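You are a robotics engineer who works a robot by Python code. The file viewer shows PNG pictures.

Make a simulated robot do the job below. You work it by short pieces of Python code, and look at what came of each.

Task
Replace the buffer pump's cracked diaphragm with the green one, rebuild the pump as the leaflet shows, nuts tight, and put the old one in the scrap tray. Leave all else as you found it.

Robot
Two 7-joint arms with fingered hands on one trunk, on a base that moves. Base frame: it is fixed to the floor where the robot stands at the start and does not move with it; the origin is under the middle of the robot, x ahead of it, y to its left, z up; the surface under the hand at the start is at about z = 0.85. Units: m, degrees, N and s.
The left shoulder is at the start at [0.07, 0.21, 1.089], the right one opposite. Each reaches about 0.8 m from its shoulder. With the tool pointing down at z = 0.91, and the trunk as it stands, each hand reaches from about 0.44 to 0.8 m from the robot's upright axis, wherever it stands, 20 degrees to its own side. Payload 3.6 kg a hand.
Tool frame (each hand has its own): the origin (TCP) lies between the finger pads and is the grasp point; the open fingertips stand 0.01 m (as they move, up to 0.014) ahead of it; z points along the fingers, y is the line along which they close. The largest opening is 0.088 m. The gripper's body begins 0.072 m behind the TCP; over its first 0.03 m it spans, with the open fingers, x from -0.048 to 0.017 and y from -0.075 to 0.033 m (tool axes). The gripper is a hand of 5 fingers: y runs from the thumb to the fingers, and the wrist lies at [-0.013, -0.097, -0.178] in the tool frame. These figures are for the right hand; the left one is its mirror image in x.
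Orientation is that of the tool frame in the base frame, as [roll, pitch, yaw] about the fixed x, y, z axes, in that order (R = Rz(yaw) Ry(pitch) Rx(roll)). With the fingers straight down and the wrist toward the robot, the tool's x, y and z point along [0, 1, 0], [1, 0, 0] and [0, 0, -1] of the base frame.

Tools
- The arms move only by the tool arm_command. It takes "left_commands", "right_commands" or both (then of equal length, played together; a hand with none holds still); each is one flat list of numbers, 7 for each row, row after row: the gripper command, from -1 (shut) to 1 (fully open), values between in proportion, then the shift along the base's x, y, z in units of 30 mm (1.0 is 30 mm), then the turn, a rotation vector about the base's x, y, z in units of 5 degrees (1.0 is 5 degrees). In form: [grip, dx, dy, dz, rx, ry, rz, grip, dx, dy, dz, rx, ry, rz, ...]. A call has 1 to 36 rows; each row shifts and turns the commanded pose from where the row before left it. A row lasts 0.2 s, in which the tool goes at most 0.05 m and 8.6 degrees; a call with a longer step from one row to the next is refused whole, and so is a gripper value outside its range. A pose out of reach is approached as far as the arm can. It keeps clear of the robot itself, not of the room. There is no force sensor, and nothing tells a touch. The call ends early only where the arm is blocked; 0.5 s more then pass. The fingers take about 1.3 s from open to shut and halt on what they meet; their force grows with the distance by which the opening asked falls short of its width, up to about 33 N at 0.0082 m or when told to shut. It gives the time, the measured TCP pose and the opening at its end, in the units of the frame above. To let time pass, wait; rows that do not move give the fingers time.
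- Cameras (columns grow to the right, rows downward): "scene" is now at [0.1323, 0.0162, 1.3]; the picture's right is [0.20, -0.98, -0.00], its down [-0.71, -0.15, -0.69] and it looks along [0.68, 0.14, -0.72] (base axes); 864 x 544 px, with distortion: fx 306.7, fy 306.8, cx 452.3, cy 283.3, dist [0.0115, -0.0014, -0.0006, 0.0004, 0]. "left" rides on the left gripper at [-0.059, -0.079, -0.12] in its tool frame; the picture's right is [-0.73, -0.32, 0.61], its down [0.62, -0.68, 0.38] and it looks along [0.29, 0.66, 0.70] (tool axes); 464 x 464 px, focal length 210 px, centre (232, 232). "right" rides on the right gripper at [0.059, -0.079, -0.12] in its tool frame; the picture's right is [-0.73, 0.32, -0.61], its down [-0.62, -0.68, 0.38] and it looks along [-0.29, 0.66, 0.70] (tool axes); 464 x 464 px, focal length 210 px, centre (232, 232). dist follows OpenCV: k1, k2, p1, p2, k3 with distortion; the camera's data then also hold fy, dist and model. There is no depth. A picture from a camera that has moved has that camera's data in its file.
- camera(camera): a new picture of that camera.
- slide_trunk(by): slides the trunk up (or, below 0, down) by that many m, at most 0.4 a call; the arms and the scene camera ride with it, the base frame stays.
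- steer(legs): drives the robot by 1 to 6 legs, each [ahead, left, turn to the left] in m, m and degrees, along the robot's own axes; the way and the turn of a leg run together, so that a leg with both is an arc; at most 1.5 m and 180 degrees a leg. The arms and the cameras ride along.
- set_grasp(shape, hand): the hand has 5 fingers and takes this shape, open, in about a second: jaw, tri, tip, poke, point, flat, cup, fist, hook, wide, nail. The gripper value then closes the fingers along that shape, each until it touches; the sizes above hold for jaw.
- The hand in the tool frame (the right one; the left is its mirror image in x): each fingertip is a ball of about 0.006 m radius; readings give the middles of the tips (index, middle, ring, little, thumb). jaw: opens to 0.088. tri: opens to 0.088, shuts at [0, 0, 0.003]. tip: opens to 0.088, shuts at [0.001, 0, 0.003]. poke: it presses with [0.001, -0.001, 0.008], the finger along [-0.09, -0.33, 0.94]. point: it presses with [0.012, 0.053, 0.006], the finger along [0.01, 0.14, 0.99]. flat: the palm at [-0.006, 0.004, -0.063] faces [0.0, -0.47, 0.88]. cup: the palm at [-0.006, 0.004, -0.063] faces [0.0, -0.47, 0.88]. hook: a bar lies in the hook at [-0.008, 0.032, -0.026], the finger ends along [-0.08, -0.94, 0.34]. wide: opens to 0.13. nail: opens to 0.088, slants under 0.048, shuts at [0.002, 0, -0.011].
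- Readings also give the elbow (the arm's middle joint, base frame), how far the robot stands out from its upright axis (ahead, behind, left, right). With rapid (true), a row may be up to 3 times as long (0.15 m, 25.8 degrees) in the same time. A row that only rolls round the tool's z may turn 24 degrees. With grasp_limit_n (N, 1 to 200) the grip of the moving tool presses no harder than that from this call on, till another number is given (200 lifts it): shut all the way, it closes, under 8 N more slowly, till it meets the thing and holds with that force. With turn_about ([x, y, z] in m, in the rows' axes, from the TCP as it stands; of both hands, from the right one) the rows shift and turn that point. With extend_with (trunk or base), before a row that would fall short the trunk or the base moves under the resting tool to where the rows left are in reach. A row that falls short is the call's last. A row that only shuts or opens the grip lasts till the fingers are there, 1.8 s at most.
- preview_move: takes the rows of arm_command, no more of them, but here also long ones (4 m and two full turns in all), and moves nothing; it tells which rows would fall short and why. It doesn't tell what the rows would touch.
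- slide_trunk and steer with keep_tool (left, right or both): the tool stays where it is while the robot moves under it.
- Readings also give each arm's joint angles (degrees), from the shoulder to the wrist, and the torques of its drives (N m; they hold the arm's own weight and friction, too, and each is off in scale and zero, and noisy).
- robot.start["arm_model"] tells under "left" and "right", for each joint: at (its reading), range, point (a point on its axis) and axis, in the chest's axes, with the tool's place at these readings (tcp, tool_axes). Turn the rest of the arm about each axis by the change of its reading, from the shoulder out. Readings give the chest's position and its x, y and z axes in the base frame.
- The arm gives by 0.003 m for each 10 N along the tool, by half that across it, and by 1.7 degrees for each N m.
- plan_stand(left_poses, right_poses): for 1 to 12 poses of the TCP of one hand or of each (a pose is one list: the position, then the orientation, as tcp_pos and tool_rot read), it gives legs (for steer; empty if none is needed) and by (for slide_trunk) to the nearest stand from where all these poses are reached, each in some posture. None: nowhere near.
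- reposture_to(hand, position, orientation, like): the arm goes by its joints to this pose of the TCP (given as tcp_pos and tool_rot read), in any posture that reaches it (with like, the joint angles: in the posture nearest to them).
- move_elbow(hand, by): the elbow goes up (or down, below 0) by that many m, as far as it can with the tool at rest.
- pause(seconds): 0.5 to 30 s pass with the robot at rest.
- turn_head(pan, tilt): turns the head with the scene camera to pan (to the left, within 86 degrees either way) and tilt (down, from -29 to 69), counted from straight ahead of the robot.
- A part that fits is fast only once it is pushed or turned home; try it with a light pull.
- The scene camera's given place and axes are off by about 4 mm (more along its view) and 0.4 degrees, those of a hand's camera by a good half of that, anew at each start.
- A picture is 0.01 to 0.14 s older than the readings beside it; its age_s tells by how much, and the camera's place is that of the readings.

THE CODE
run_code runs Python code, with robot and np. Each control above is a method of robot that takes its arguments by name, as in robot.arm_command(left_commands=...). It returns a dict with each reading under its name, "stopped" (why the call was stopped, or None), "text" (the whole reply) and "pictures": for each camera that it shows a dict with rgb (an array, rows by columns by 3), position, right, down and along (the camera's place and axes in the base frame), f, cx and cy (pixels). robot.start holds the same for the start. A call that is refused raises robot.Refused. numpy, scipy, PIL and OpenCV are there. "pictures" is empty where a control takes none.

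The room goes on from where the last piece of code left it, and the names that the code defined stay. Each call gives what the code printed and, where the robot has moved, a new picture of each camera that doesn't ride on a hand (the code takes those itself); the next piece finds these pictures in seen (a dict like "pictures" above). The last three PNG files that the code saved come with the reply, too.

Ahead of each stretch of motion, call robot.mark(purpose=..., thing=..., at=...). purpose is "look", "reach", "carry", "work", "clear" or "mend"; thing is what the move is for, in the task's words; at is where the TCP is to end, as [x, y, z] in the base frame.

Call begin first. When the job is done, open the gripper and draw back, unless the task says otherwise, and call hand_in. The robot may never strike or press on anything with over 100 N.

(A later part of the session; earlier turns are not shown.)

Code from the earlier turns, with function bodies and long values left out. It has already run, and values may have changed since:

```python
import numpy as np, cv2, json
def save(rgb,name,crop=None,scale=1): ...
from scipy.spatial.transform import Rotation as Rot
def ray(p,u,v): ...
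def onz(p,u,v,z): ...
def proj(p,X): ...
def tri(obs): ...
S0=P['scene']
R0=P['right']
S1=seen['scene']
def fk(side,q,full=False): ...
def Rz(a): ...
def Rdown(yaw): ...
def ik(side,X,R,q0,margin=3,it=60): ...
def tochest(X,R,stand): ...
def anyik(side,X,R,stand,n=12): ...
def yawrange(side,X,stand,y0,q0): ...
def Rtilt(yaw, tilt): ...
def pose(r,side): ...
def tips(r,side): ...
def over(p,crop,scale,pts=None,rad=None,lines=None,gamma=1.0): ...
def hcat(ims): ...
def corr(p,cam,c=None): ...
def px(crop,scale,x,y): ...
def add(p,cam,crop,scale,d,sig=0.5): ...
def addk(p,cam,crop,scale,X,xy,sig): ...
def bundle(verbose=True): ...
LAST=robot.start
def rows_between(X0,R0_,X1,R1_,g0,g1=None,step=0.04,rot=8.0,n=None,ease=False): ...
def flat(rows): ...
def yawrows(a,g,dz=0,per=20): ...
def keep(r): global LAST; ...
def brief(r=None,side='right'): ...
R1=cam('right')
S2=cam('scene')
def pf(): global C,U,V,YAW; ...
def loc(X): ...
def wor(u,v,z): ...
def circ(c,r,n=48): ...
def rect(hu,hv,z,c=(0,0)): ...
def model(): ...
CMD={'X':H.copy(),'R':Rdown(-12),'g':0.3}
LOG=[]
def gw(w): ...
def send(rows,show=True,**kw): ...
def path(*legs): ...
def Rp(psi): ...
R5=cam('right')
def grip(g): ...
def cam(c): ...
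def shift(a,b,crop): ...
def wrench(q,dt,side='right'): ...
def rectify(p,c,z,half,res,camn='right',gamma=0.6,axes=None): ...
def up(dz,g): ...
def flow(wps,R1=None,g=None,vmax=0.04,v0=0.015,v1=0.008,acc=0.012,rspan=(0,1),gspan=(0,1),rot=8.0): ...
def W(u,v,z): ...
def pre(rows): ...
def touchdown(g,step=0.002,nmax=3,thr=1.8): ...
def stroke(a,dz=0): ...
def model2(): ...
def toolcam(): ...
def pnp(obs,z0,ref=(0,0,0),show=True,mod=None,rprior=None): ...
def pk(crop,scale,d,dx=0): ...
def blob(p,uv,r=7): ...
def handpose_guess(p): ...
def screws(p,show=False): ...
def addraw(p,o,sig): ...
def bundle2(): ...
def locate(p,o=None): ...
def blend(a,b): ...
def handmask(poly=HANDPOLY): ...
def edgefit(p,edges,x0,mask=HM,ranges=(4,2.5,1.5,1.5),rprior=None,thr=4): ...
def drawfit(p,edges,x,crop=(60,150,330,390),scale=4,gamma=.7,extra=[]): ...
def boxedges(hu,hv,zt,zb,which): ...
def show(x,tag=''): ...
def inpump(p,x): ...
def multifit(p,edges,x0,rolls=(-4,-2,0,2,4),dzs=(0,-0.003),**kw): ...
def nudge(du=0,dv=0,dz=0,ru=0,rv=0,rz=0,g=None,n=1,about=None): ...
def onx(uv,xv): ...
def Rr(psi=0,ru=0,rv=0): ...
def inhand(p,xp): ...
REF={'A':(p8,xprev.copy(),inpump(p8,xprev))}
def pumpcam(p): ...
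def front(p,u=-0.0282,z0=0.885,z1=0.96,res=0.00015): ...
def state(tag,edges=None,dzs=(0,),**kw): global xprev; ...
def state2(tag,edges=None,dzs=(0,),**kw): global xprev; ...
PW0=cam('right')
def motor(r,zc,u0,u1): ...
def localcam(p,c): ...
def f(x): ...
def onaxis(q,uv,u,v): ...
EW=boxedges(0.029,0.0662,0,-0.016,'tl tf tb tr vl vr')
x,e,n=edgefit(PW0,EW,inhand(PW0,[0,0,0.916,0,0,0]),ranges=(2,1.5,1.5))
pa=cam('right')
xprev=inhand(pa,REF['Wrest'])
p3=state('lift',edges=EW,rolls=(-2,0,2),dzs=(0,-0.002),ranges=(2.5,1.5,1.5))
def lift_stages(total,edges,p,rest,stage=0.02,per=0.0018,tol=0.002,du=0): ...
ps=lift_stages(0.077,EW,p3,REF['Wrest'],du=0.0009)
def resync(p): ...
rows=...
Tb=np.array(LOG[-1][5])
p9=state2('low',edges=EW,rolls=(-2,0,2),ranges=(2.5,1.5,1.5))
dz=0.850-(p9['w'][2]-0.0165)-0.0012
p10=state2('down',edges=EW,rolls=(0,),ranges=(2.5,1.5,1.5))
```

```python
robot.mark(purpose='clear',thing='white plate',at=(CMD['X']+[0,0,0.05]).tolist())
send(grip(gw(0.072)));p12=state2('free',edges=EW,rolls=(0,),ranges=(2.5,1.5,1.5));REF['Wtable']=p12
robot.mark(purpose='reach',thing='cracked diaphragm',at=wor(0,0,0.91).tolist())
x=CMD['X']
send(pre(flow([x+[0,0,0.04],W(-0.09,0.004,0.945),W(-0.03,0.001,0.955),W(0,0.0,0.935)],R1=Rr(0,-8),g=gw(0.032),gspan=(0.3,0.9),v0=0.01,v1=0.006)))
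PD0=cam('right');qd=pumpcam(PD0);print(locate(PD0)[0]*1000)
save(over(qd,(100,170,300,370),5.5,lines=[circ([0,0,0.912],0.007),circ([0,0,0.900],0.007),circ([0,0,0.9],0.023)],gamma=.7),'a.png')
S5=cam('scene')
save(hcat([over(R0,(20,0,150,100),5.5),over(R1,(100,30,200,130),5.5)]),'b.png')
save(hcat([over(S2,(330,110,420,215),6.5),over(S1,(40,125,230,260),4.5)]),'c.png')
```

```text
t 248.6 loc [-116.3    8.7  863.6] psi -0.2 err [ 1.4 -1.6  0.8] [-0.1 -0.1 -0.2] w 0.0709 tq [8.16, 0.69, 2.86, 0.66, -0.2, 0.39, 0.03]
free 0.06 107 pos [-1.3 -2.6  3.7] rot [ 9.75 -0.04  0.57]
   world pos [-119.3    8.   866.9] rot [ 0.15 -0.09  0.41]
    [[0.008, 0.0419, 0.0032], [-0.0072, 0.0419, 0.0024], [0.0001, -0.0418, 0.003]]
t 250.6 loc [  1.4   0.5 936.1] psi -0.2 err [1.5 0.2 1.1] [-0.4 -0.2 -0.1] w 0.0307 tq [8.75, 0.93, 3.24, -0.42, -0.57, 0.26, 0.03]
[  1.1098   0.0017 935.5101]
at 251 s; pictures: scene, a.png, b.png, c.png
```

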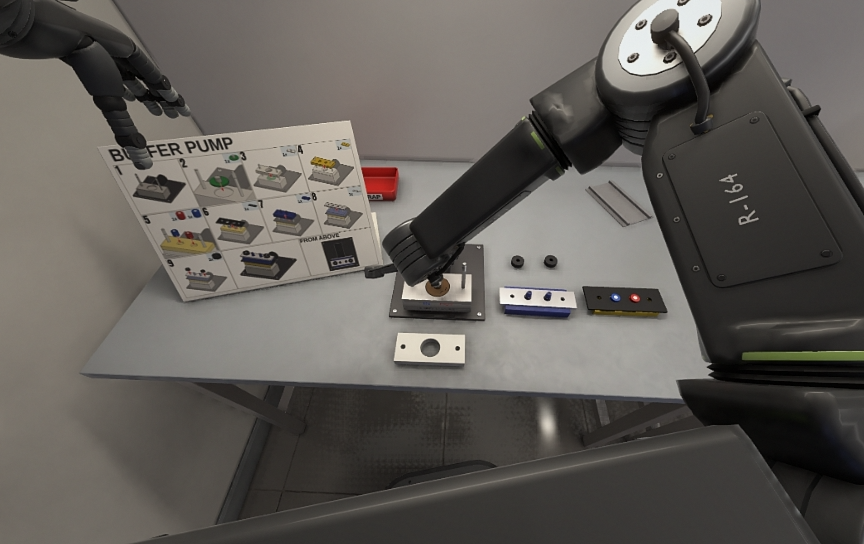

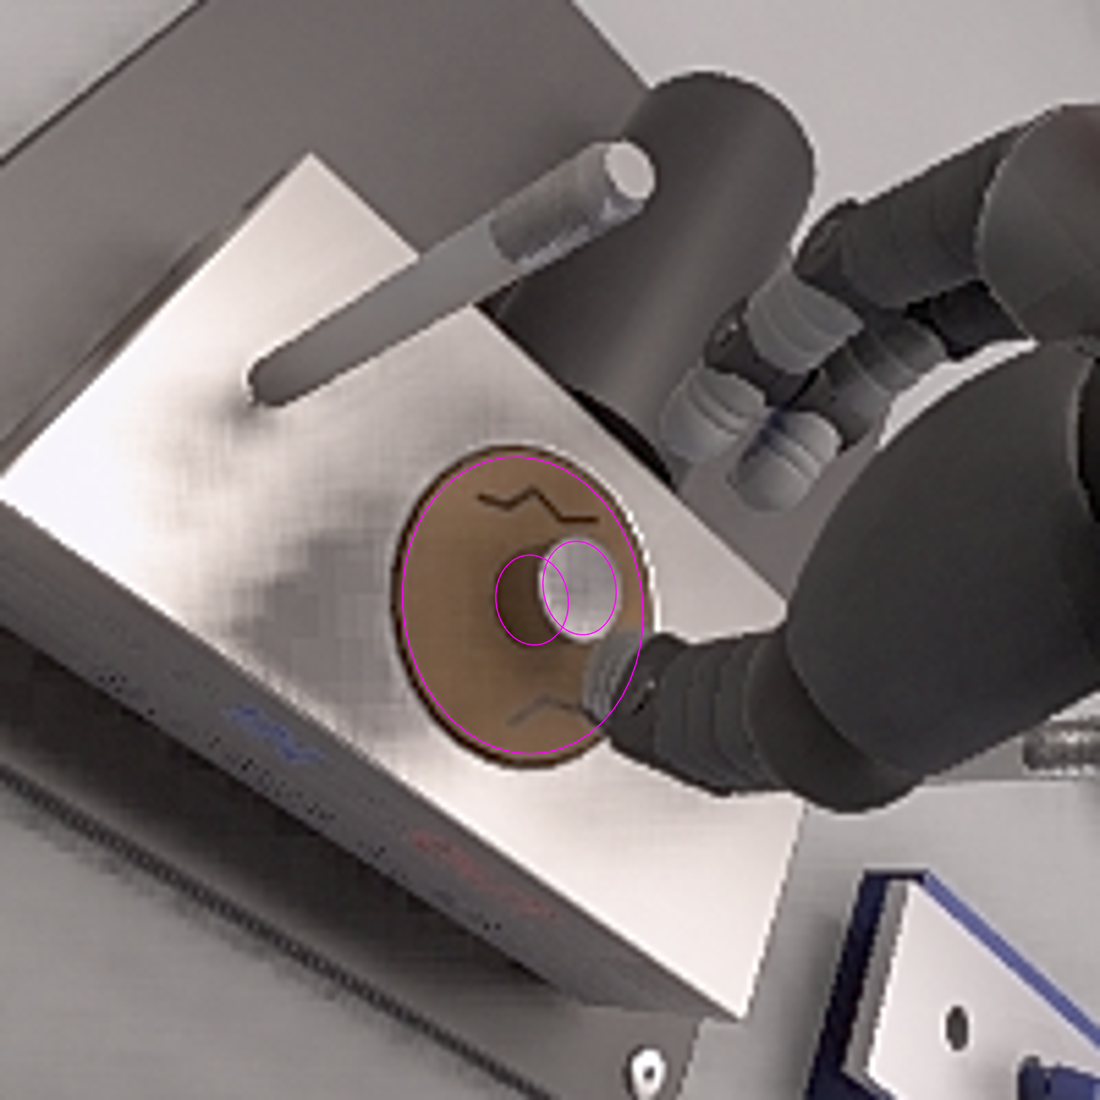

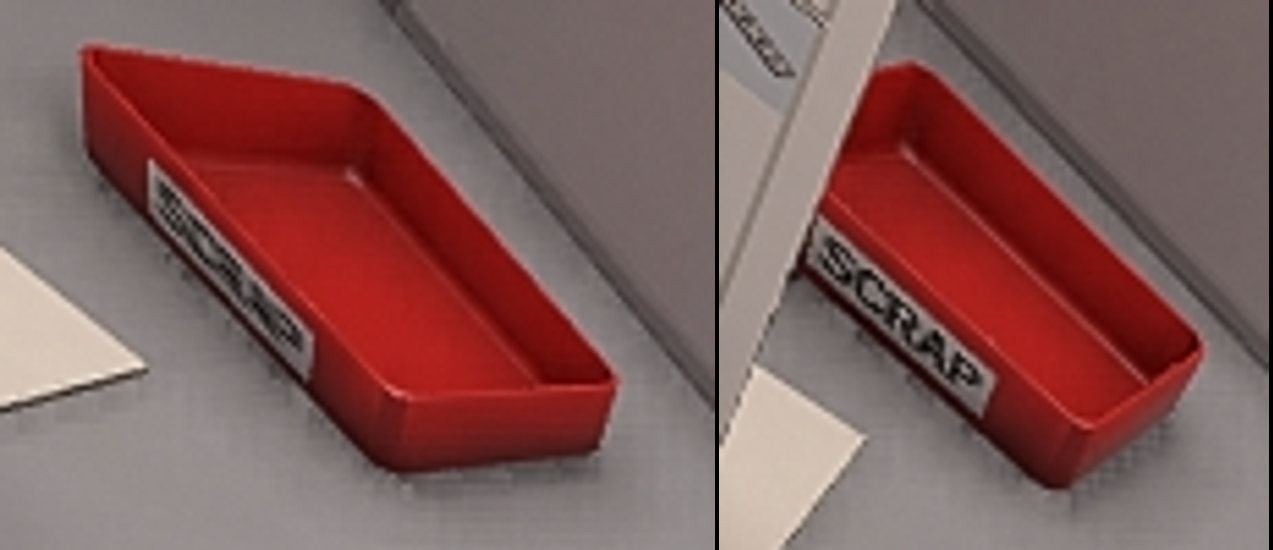

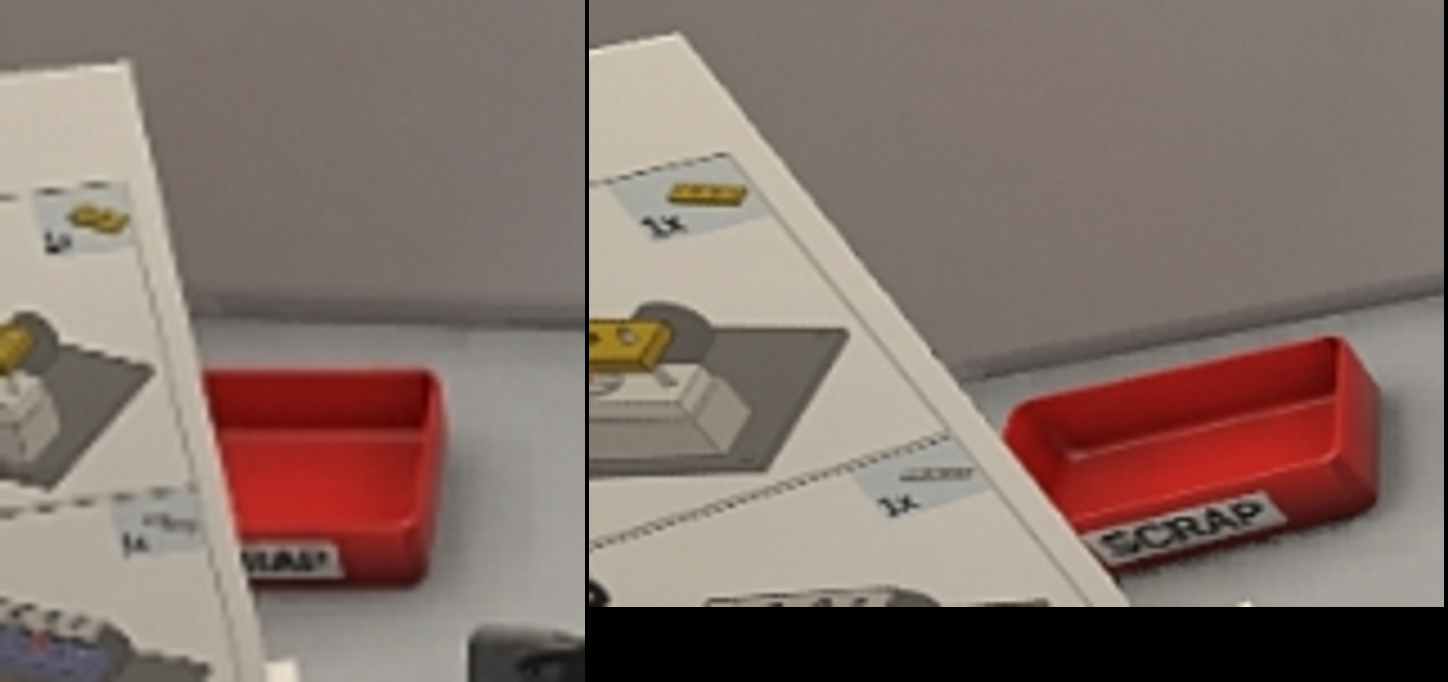

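```python
cR0,cR1,cS2,cS1,cS0=corr(R0,'right'),corr(R1,'right'),corr(S2,'scene'),corr(S1,'scene'),corr(S0,'scene')
a=lambda x,y:(cR0,*px((20,0),5.5,x,y));b=lambda x,y:(cR1,*px((100,30),5.5,x-719,y));c=lambda x,y:(cS2,*px((330,110),6.5,x,y));d=lambda x,y:(cS1,*px((40,125),4.5,x-589,y))
TR={}
for n,o in dict(FR=[a(398,396),b(1085,425),c(418,527),d(1334,458)],BR=[a(615,380),b(1201,345),c(437,372),d(1339,338)],BL=[a(355,87),b(918,62),d(1012,406)],top=[c(130,60),d(680,33),(cS0,*px((235,90),5,1095,116)),(corr(R5,'right'),385,62.5)]).items():
    TR[n],res=tri(o);print(n,TR[n],np.abs(res).max())
print('FL',onz(cR0,*px((20,0),5.5,85,46),TR['FR'][2]),'leaf bottom',onz(cR1,*px((0,160),6,440,110),0.852))
resync(PD0)
send(flow([W(0,0,0.9105)],v0=0.008,v1=0.004));PD1=cam('right');print(locate(PD1)[0]*1000)
send(grip(-1)*2,grasp_limit_n=8);PD2=cam('right');print(LAST['right_fingertips'])
robot.mark(purpose='carry',thing='cracked diaphragm',at=[0.88,0.125,0.87])
send(nudge(dz=0.006,n=3)+nudge(dz=0.014,n=2));PD3=cam('right');print(LAST['right_fingertips'])
save(hcat([over(p,(165,210,285,330),4.1,gamma=.7) for p in (PD1,PD2,PD3)]),'a.png')
```

```text
FR [0.8182 0.0828 0.8846] 0.82
BR [0.9189 0.0674 0.8855] 0.66
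BL [0.9406 0.2011 0.8852] 0.37
top [0.7328 0.1338 1.1177] 0.79
FL [0.8441 0.2172 0.8846] leaf bottom [0.591  0.1256 0.852 ]
resync [ 1.1 -0.2  0.5]
t 251.7 loc [  1.1   0.4 910.8] psi -0.2 err [1.1 0.1 0.3] [-0.1 -0.1 -0.2] w 0.0318 tq [9.09, 0.84, 3.25, -0.53, -0.47, 0.33, 0.07]
[ -0.019    1.3832 909.7905]
t 253.0 loc [  1.2   1.  911.5] psi -0.2 err [1.4 0.7 1. ] [-0.  -0.2 -0.2] w 0.0149 tq [9.05, 0.21, 3.13, -0.14, -0.28, 0.33, 0.02]
[[0.0073, 0.0195, 0.0028], [-0.0066, 0.0091, 0.0031], [-0.021, -0.0059, -0.0471], [-0.0294, -0.0076, -0.0524], [0.0008, -0.0138, 0.0025]]
t 254.5 loc [  0.   -0.9 931.7] psi -0.2 err [-0.2 -0.9  1.2] [-0.  -0.2 -0.2] w 0.0162 tq [9.59, 0.65, 3.81, -0.54, -0.36, 0.28, 0.02]
[[0.0068, 0.0174, 0.0033], [-0.0066, 0.0091, 0.0031], [-0.0215, -0.0052, -0.0529], [-0.0304, -0.0052, -0.0576], [0.0006, -0.0117, 0.0024]]
at 255 s; pictures: scene, a.png
```

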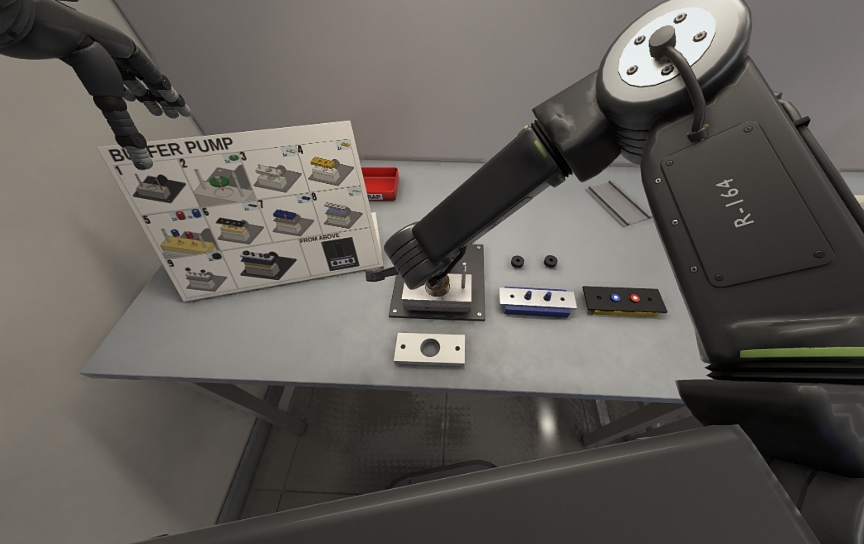

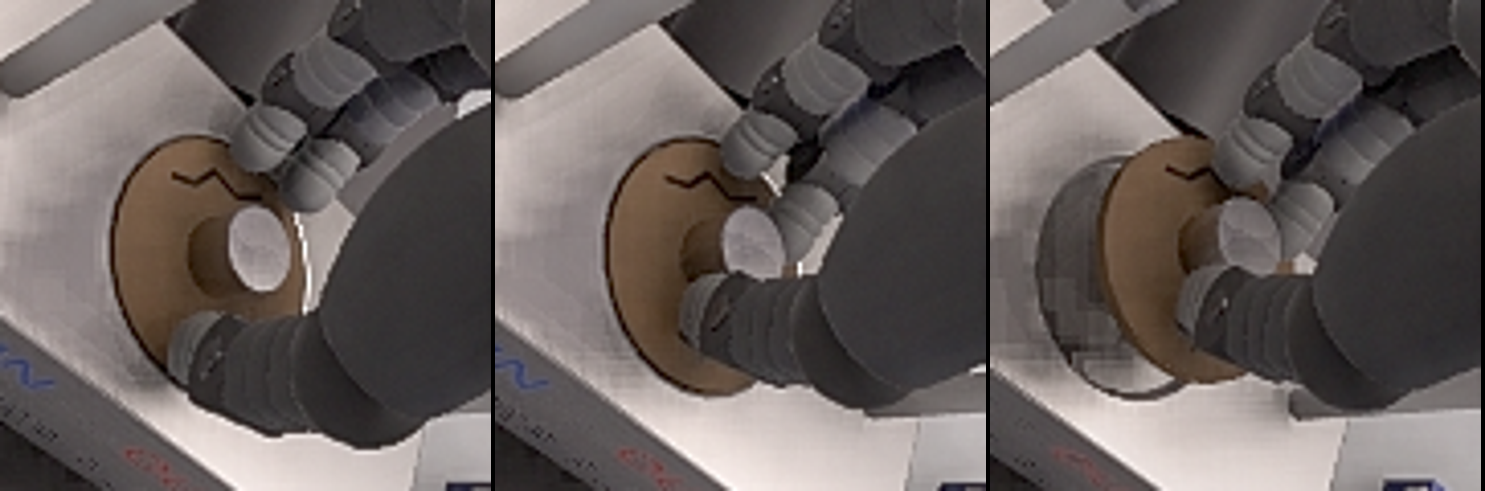

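```python
send(grip(-1)*3,grasp_limit_n=10);PD4=cam('right');print(LAST['right_fingertips'])
save(hcat([over(p,(165,210,285,330),6,gamma=.7) for p in (PD3,PD4)]),'a.png')
TRAY=np.mean([TR['FR'],TR['BL']],0);print(TRAY)
TGT=np.array([0.868,0.122,0.872])
for st in [(0.04,0.10,25,0.12),(0.04,0.12,30,0.12),(0.02,0.12,35,0.12),(0.06,0.12,25,0.12),(0.06,0.14,20,0.12),(0.04,0.16,30,0.12),(0.03,0.10,35,0.12),(0.06,0.08,30,0.12),(0.06,0.08,30,0.06)]:
    out=[]
    for tilt in (0,10,15,20,25):
        for yaw in (15,):
            x,r=tochest(TGT,Rtilt(yaw,tilt),st);q,ok=ik('right',x,r,LAST['right_joint angles'],it=200)
            out.append((tilt,ok,round(q[3])))
    print(st,out)
for tilt in (0,15,25):
    R_=Rtilt(15,tilt);print(tilt,robot.plan_stand(right_poses=[[*TGT,*Rot.from_matrix(R_).as_euler('xyz',degrees=True)]])['text'])
```

```text
t 255.2 loc [ -0.   -0.8 931.8] psi -0.2 err [-0.2 -0.8  1.3] [-0.  -0.2 -0.2] w 0.0149 tq [9.18, 0.16, 3.41, -0.38, -0.45, 0.26, 0.01]
[[0.0068, 0.0174, 0.0033], [-0.0066, 0.0091, 0.0031], [-0.0205, -0.0039, -0.0525], [-0.0304, -0.0052, -0.0576], [-0.0001, -0.0131, 0.0022]]
[0.8794 0.142  0.8849]
(0.04, 0.1, 25, 0.12) [(0, False, 13), (10, True, 13), (15, True, 31), (20, True, 38), (25, False, 41)]
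(0.04, 0.12, 30, 0.12) [(0, False, 20), (10, True, 40), (15, True, 46), (20, True, 50), (25, False, 52)]
(0.02, 0.12, 35, 0.12) [(0, False, 21), (10, True, 36), (15, True, 43), (20, True, 47), (25, True, 50)]
(0.06, 0.12, 25, 0.12) [(0, False, 18), (10, True, 43), (15, True, 48), (20, True, 52), (25, False, 53)]
(0.06, 0.14, 20, 0.12) [(0, False, 18), (10, True, 33), (15, True, 41), (20, True, 46), (25, False, 48)]
(0.04, 0.16, 30, 0.12) [(0, False, 27), (10, True, 44), (15, True, 49), (20, True, 53), (25, True, 56)]
(0.03, 0.1, 35, 0.12) [(0, False, 19), (10, True, 41), (15, True, 47), (20, True, 51), (25, False, 52)]
(0.06, 0.08, 30, 0.12) [(0, True, 28), (10, True, 47), (15, True, 52), (20, True, 56), (25, False, 56)]
(0.06, 0.08, 30, 0.06) [(0, True, 41), (10, True, 56), (15, True, 61), (20, True, 64), (25, True, 67)]
0 legs: [[0.3, 0.075, 0.0]]
by: 0.0
15 legs: [[0.225, 0.075, 0.0]]
by: -0.1
25 legs: [[0.225, 0.15, 0.0]]
by: 0.0
at 255 s; pictures: scene, a.png
```

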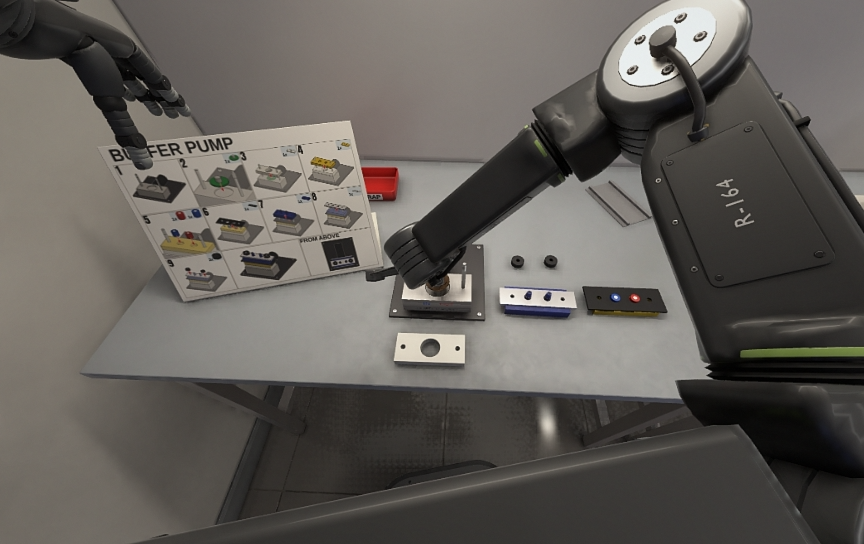

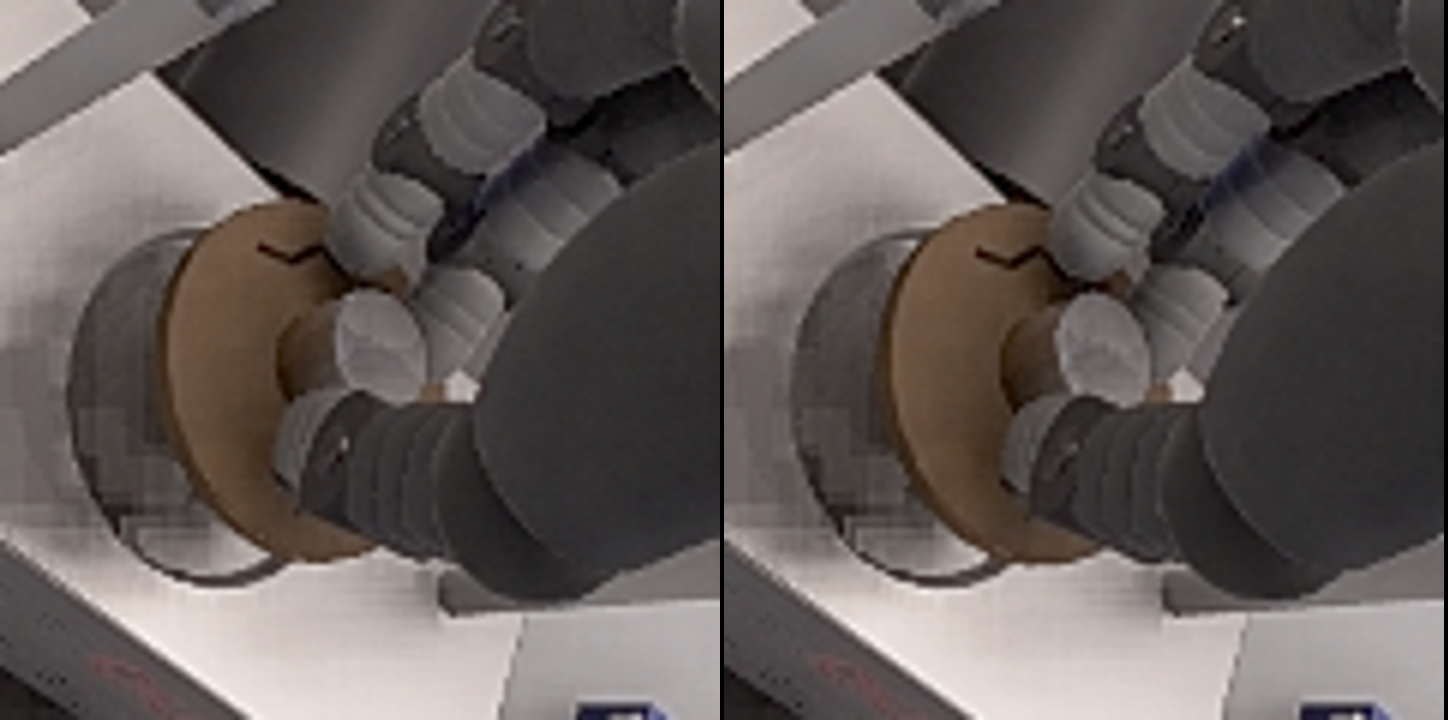

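```python
robot.mark(purpose='carry',thing='cracked diaphragm',at=[0.868,0.125,0.872])
x=CMD['X']
rows=flow([x+[0,0,0.035],W(0.02,0,1.005),[0.60,-0.04,1.01],[0.67,-0.05,0.99]],R1=Rtilt(22,8),rspan=(0.35,1),v0=0.008,v1=0.012,vmax=0.03,acc=0.008)
send(pre(rows));pa=cam('right');print(LAST['right_fingertips'],LAST['right_joint angles'])
keep(robot.steer(legs=[[0.066,0.015,30]],keep_tool='right'));print(LAST['text'])
pb=cam('right')
save(hcat([over(p,(0,0,464,464),1.6,gamma=.8) for p in (pa,pb)]),'a.png')
```

```text
t 258.1 loc [198.6 -21.  990.5] psi 33.8 err [ 0.1 -0.5  0.5] [-0.1 -0.  -0.3] w 0.0114 tq [10.89, -1.26, 4.39, -1.04, -0.29, -0.37, 0.02]
[[0.0076, 0.013, 0.003], [-0.0071, 0.0078, 0.0035], [-0.0225, -0.0032, -0.0544], [-0.0309, -0.0039, -0.0585], [0.0007, -0.0116, 0.0019]] [103.9, 28.6, -123.8, 79.9, -106.6, 27.9, -132.6]
time: 263.0
left_tcp_pos: [0.3666, 0.5229, 1.2426]
left_tool_rot: [-179.9, -0.2, 119.7]
left_grip_width: 0.0877
left_shape: jaw
left_fingertips: [[-0.0055, 0.0491, 0.002], [0.0092, 0.0495, 0.0032], [0.0232, 0.05, -0.0002], [0.0359, 0.0484, -0.0159], [-0.0007, -0.0505, 0.0003]]
left_joint angles: [-14.2, 134.6, 36.3, 113.5, 107.4, -59.4, 50.6]
left_joint torques: [10.85, 4.6, 6.2, -4.83, -0.34, 0.21, 0.03]
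left_elbow: [-0.0193, 0.5221, 1.4234]
right_tcp_pos: [0.6712, -0.0547, 0.9892]
right_tool_rot: [171.7, -0.1, 111.7]
right_grip_width: 0.0109
right_shape: tri
right_fingertips: [[0.0075, 0.0139, 0.0019], [-0.0075, 0.0069, 0.0033], [-0.0204, -0.0043, -0.0542], [-0.0304, -0.0047, -0.0581], [0.0007, -0.0116, 0.0019]]
right_joint angles: [119.9, 98.8, -127.8, 121.1, -128.0, 48.8, -135.5]
right_joint torques: [2.97, -4.82, 4.76, 1.03, -0.31, -0.33, -0.02]
right_elbow: [0.3688, -0.3294, 1.1804]
trunk travel left (down, up): [-0.745, 0.195]
robot x, y, heading: [0.0573, 0.0919, 29.8]
stands out: [0.543, 0.267, 0.494, 0.584]
chest position: [0.0632, 0.0924, 1.2085]
chest axes: [[0.8683, 0.496, -0.0016], [-0.496, 0.8683, 0.001], [0.0019, -0.0001, 1.0]]
head pan, tilt: [-9.9, 55.1]
at 263 s; pictures: scene, a.png
```

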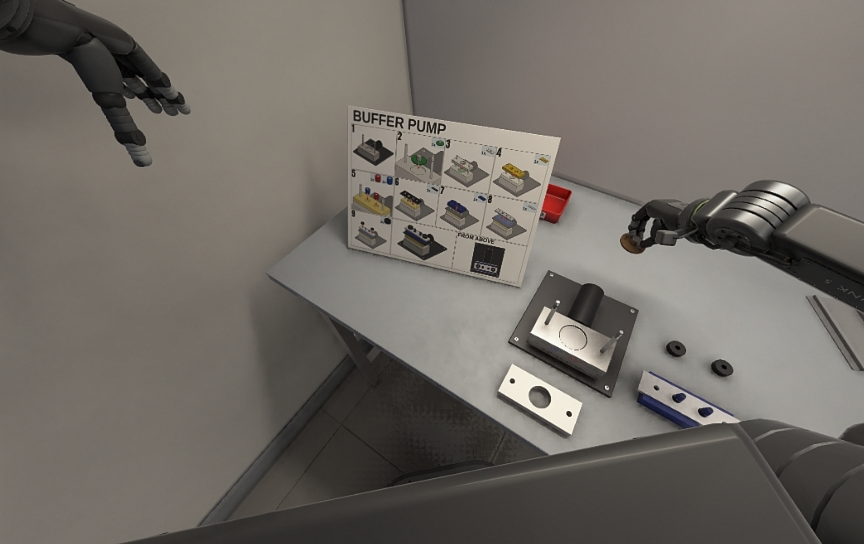

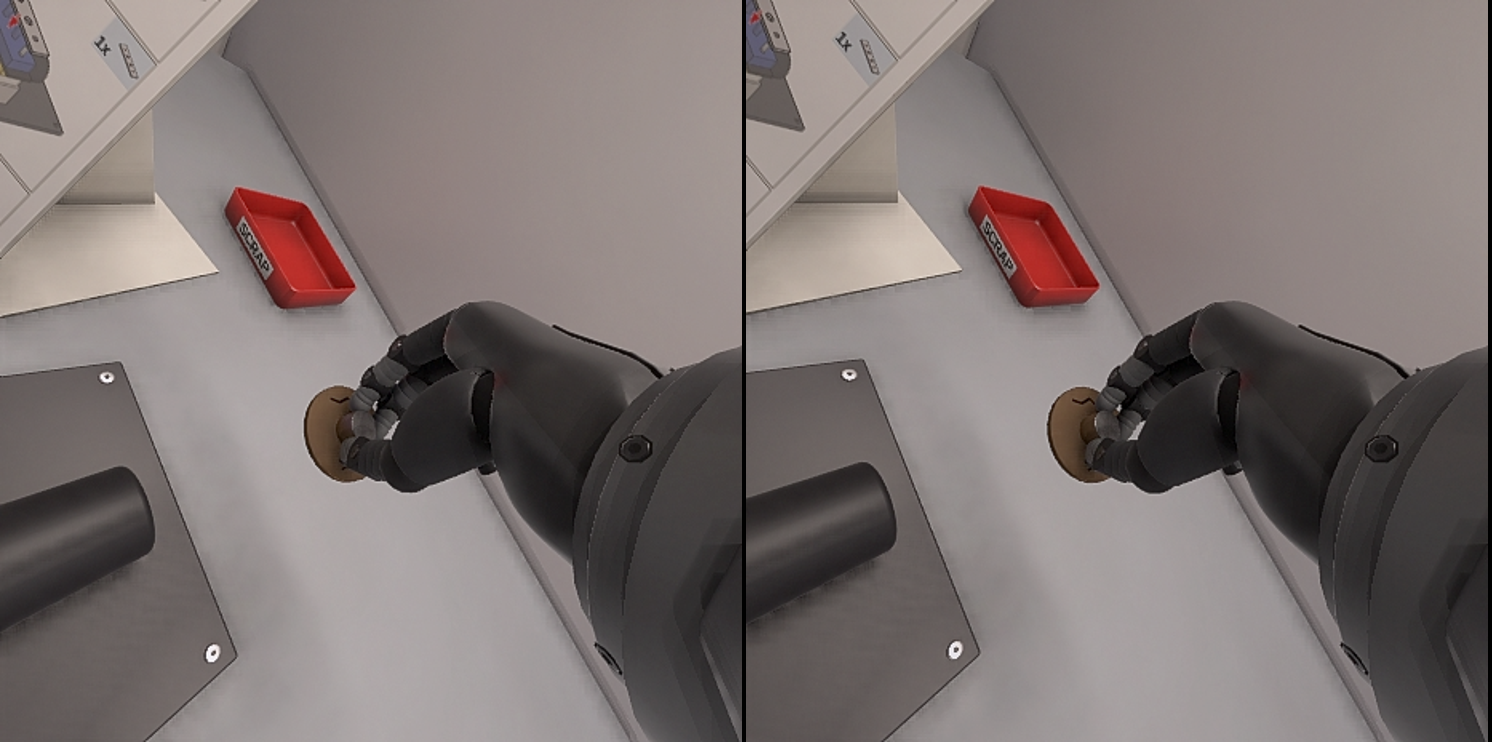

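```python
CMD['X'],CMD['R']=pose(LAST,'right')
RT=Rtilt(36,11)
rows=flow([[0.78,-0.01,0.96],[0.855,0.09,0.925],[0.872,0.125,0.912]],R1=RT,v0=0.01,v1=0.006,vmax=0.03,acc=0.008,rspan=(0,0.7))
pre(rows+up(-0.01,-1)*4)
send(rows);pa=cam('right');print(LAST['right_joint angles'])
c=corr(pa,'right')
save(over(c,(0,0,464,464),2.4,pts=[[0.872,0.125,0.853]],rad=0.002,lines=[circ([0.872,0.125,0.853],0.024)],gamma=.8),'a.png')
```

```text
right hand would fall short: row 9, 10, 11, 13, 15 (row 9: joint 7 at its end (1 is at the shoulder); short by 0.006 m and 1.0 degrees; another posture of the arm reaches the last pose; with extend_with the robot looks for a place from which the rows are in reach)
Traceback (most recent call last):
  File "code81", line 5, in <module>
    pre(rows+up(-0.01,-1)*4)
    ~~~^^^^^^^^^^^^^^^^^^^^^
  File "code27", line 19, in pre
    if 'every row' not in t: print(t);raise RuntimeError('preview')
                                      ^^^^^^^^^^^^^^^^^^^^^^^^^^^^^
RuntimeError: preview
at 263 s; pictures: scene
```

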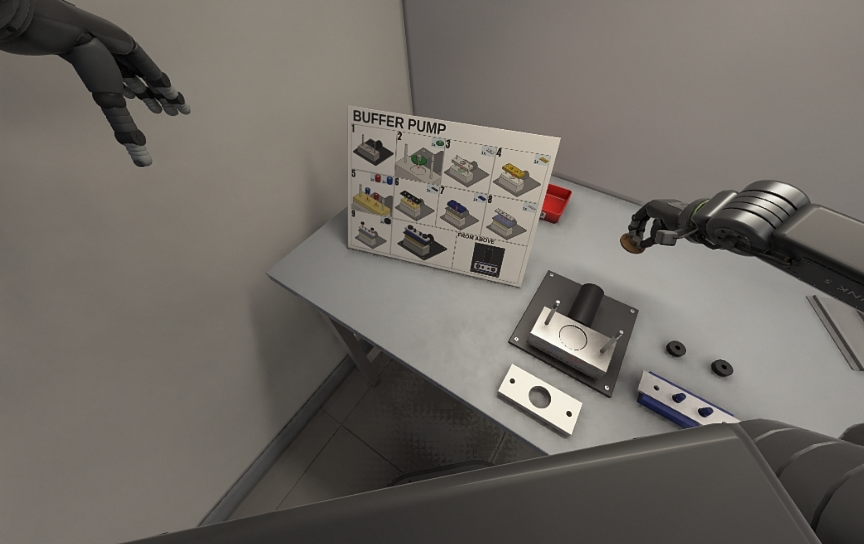

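```python
def segd(P,a,b):
    t=np.clip((P-a)@(b-a)/((b-a)@(b-a)),0,1);return np.linalg.norm(P-a-t*(b-a))
LA,LB=np.array([0.591,0.1256,0.852]),np.array([0.7328,0.1338,1.1177])
for yaw,tilt,roll in [(30,11,0),(25,11,0),(20,11,0),(30,5,0),(25,5,0),(30,11,8),(30,11,-8),(36,5,0),(20,5,8)]:
    RT=Rtilt(yaw,tilt)@Rot.from_euler('y',roll,degrees=True).as_matrix()
    rows=flow([[0.78,-0.01,0.96],[0.855,0.09,0.925],[0.872,0.125,0.912]],R1=RT,v0=0.01,v1=0.006,vmax=0.03,acc=0.008,rspan=(0,0.7))
    t=robot.preview_move(right_commands=flat(rows+up(-0.01,-1)*4))['text'].split('\n')[0]
    Xt=np.array([0.872,0.125,0.912]);w=Xt+RT@[-0.013,-0.097,-0.178];cm=Xt+RT@[0.059,-0.079,-0.12]
    print(yaw,tilt,roll,'wrist',w,'%.3f'%segd(w,LA,LB),'cam',cm,'%.3f'%segd(cm,LA,LB),t[:130])
```

```text
30 11 0 wrist [0.7666 0.0492 1.0682] 0.099 cam [0.7555 0.1259 1.0147] 0.069 every row is in reach
25 11 0 wrist [0.7604 0.0586 1.0682] 0.088 cam [0.756  0.136  1.0147] 0.069 every row is in reach
20 11 0 wrist [0.7551 0.0686 1.0682] 0.077 cam [0.7574 0.1461 1.0147] 0.072 every row is in reach
30 5 0 wrist [0.7814 0.0577 1.0809] 0.097 cam [0.7653 0.1315 1.0247] 0.072 right hand would fall short: row 12, 14, 16 (row 12: joint 7 at its end (1 is at the shoulder); short by 0.005 m and 0.0 degrees; 
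25 5 0 wrist [0.7759 0.0658 1.0809] 0.087 cam [0.7663 0.1408 1.0247] 0.074 every row is in reach
30 11 8 wrist [0.7795 0.0281 1.0647] 0.124 cam [0.763  0.1102 1.0216] 0.075 right hand would fall short: row 9, 10, 11, 13, 15 (row 9: joint 7 at its end (1 is at the shoulder); short by 0.007 m and 0.0 deg
30 11 -8 wrist [0.7542 0.0707 1.0683] 0.075 cam [0.749  0.1407 1.0055] 0.068 every row is in reach
36 5 0 wrist [0.7889 0.0486 1.0809] 0.108 cam [0.7652 0.1203 1.0247] 0.073 right hand would fall short: row 8, 9, 10, 11, 16 (row 8: joint 7 at its end (1 is at the shoulder); short by 0.007 m and 1.0 degr
20 5 8 wrist [0.7798 0.0514 1.0773] 0.102 cam [0.7734 0.1335 1.0317] 0.076 every row is in reach
at 263 s; pictures: scene
```

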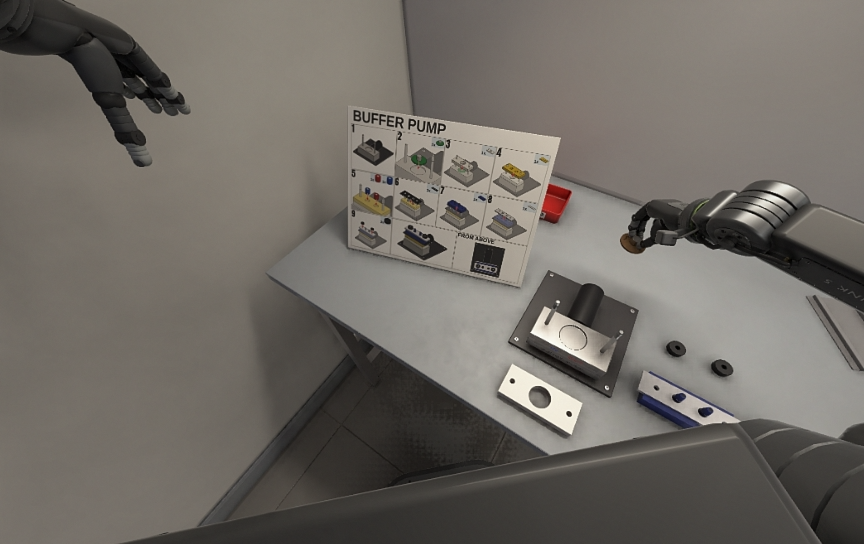

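```python
RT=Rtilt(28,10)
rows=flow([[0.78,-0.01,0.96],[0.855,0.09,0.925],[0.872,0.125,0.912]],R1=RT,v0=0.01,v1=0.006,vmax=0.03,acc=0.008,rspan=(0,0.7))
pre(rows+up(-0.01,-1)*4)
send(rows);pa=cam('right');print(LAST['right_joint angles'])
c=corr(pa,'right')
save(over(c,(0,0,464,464),2.4,pts=[[0.872,0.125,0.853]],rad=0.002,lines=[circ([0.872,0.125,0.853],0.024)],gamma=.8),'a.png')
```

```text
t 265.9 loc [359.8 194.  913.8] psi 40.1 err [0.9 0.9 1.8] [-0.2  0.2 -0. ] w 0.0063 tq [10.85, -0.37, 3.5, -0.97, 0.06, -0.41, 0.0]
[88.8, 39.4, -120.9, 50.2, -87.2, 19.9, -157.4]
at 266 s; pictures: scene, a.png
```

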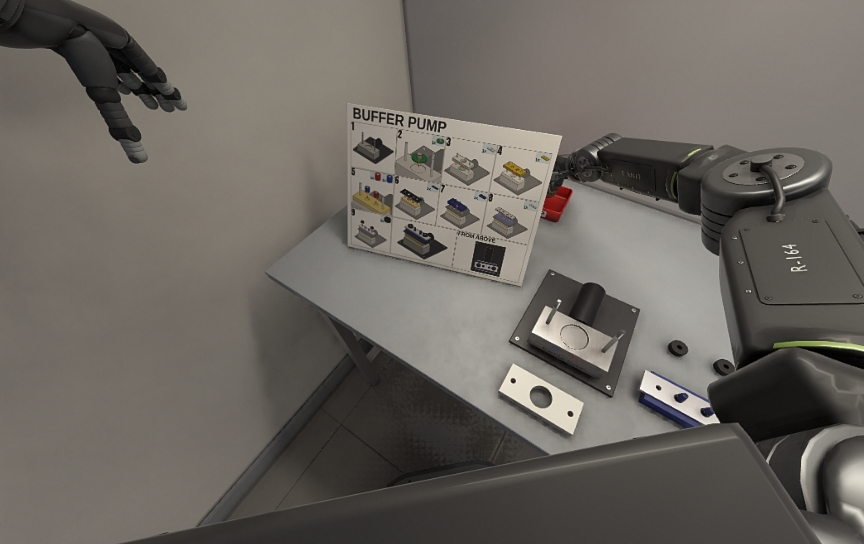

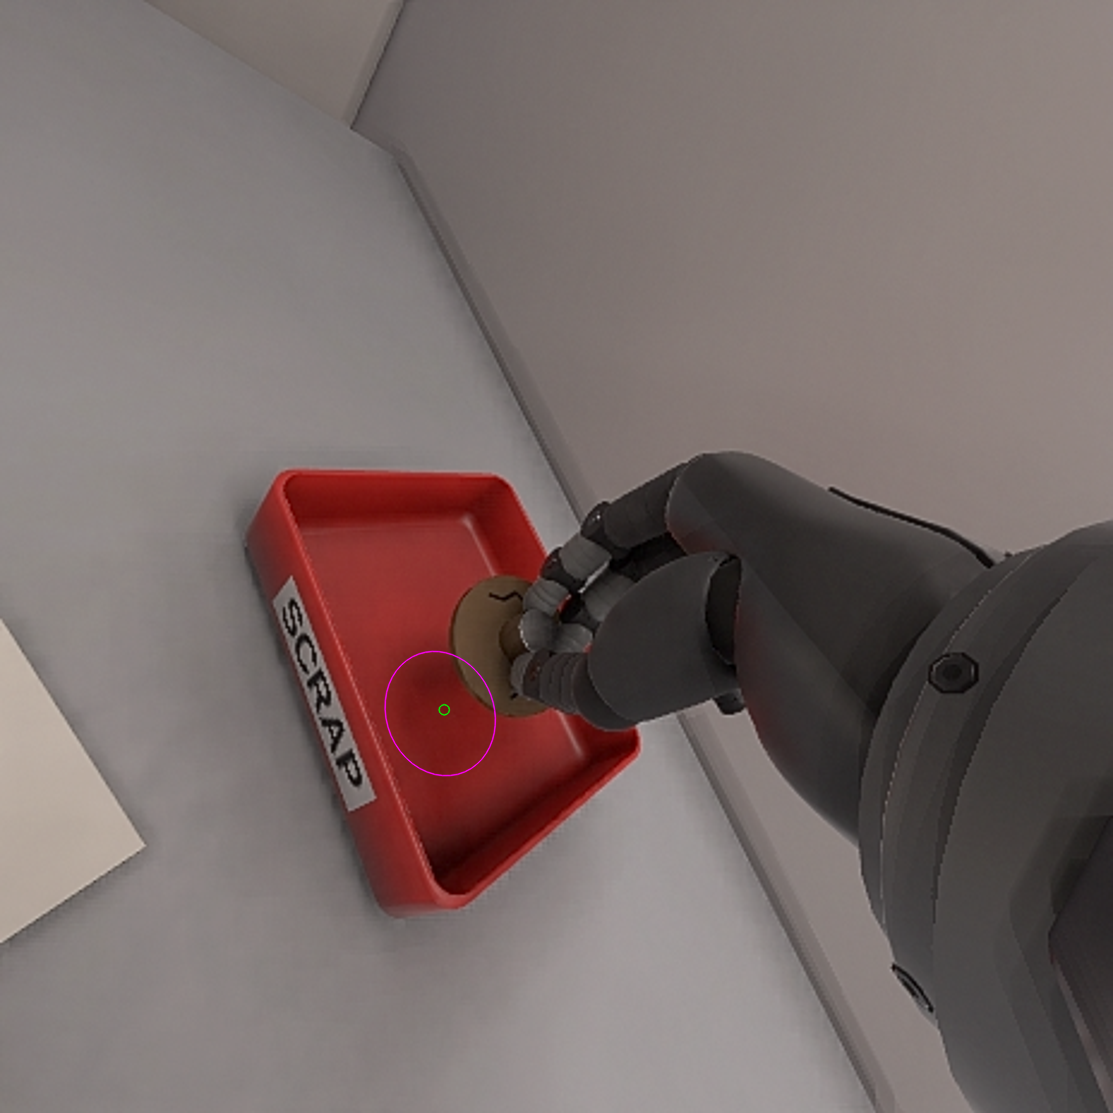

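```python
send(flow([[0.872,0.125,0.869]],v0=0.012,v1=0.005));pa=cam('right')
robot.mark(purpose='clear',thing='cracked diaphragm',at=[0.70,-0.07,0.99])
send(grip(gw(0.032)))
send(flow([[0.872,0.125,0.915]],v0=0.008,v1=0.02));pb=cam('right')
save(hcat([over(p,(90,170,310,400),3.3,gamma=.8) for p in (pa,pb)]),'a.png')
```

```text
t 267.2 loc [360.1 193.5 870.7] psi 40.1 err [1.1 0.4 1.7] [-0.2  0.2 -0. ] w 0.0057 tq [9.83, 0.15, 2.69, -0.91, 0.13, -0.13, -0.05]
t 269.0 loc [358.3 193.8 872.4] psi 40.1 err [-0.6  1.   3.4] [-0.3  0.3 -0. ] w 0.0344 tq [8.42, 0.73, 1.88, -0.15, 0.05, 0.23, -0.1]
t 270.9 loc [359.  193.6 913.7] psi 40.0 err [ 0.   0.7 -1.3] [-0.3  0.3 -0.1] w 0.0302 tq [11.25, -0.43, 3.0, -1.15, -0.12, -0.4, 0.0]
at 271 s; pictures: scene, a.png
```

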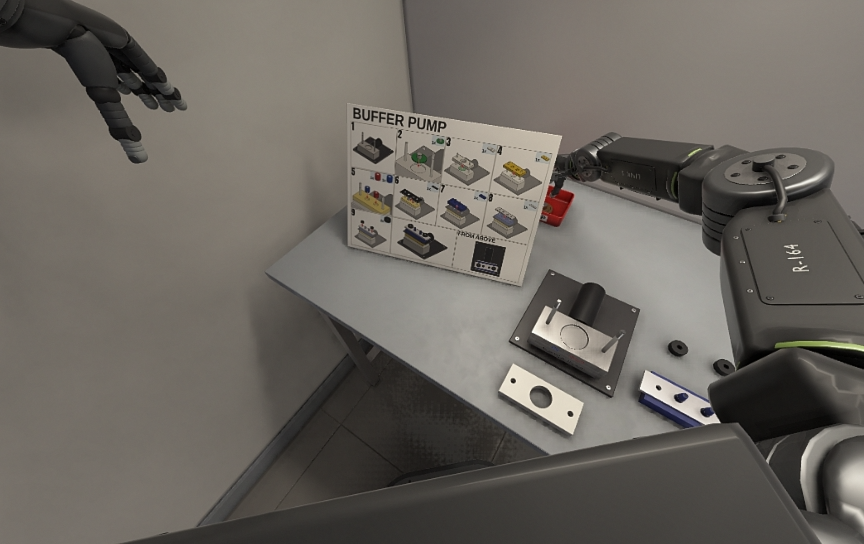

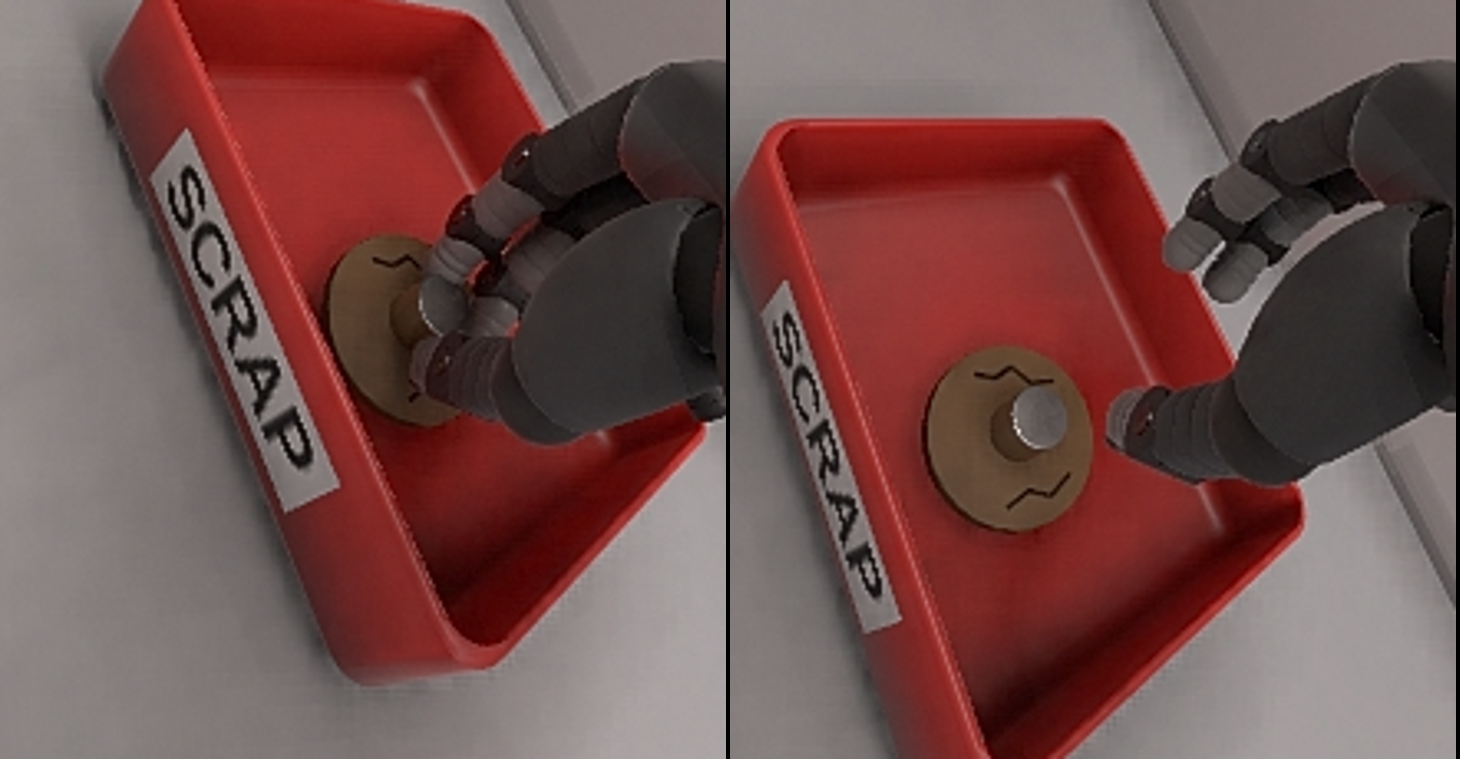

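```python
G,res=tri([(cR1,906/2.5,1001/2.5),(cS1,*px((420,135),6,872,523)),(cR0,539/2,910/2)]);print('green knob top',G,res)
send(pre(flow([[0.855,0.085,0.93],[0.78,-0.015,0.965],[0.68,-0.09,0.99]],R1=Rtilt(5,2),rspan=(0.35,1),v0=0.02,v1=0.015)))
robot.mark(purpose='reach',thing='green diaphragm',at=[G[0],G[1],0.865])
keep(robot.steer(legs=[[-0.066,-0.015,-30]]));print(LAST['robot x, y, heading']);brief()
CMD['X'],CMD['R']=pose(LAST,'right')
def Rq(psi,roll): return Rz(psi)@Rr(0,roll)
send(pre(flow([[G[0]+0.01,G[1]+0.03,0.93],[G[0],G[1],0.90]],R1=Rq(-25,-4),g=gw(0.034),v0=0.015,v1=0.008)))
PG0=cam('right');c=corr(PG0,'right');print(LAST['right_joint angles'])
save(over(c,(120,210,280,370),7,lines=[circ([G[0],G[1],0.866],0.0075),circ([G[0],G[1],0.854],0.024),circ([G[0],G[1],0.850],0.024)],gamma=.7),'a.png')
```

```text
green knob top [ 0.4205 -0.5743  0.8619] [array([ 0.9 , -0.25]), array([0.42, 0.43]), array([-0.88, -0.8 ])]
t 273.2 loc [214.4 -56.5 992.5] psi 17.1 err [-1.9  1.5  2.5] [-0.2 -0.1  0. ] w 0.0302 tq [3.23, -3.76, 4.89, 0.59, -0.36, -0.13, -0.01]
[0.0007, 0.0605, -0.4]
t 275.2 right [0.4462, -0.4054, 0.9928] [178.2, 0.3, 64.9] w 0.0302 q [109.9, 96.0, -115.4, 118.5, -126.5, 61.9, -122.9] tq [4.02, -3.15, 4.71, 0.9, -0.5, -0.1, -0.01]
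t 277.1 loc [  62.9 -584.8  897.9] psi -24.8 err [-1.4  1.1 -2.1] [ 0.  -0.1  0.2] w 0.0308 tq [3.12, -2.2, 4.43, 0.27, -0.39, -0.14, 0.04]
[97.7, 93.9, -120.2, 88.2, -123.0, 40.8, -129.9]
at 277 s; pictures: scene, a.png
```

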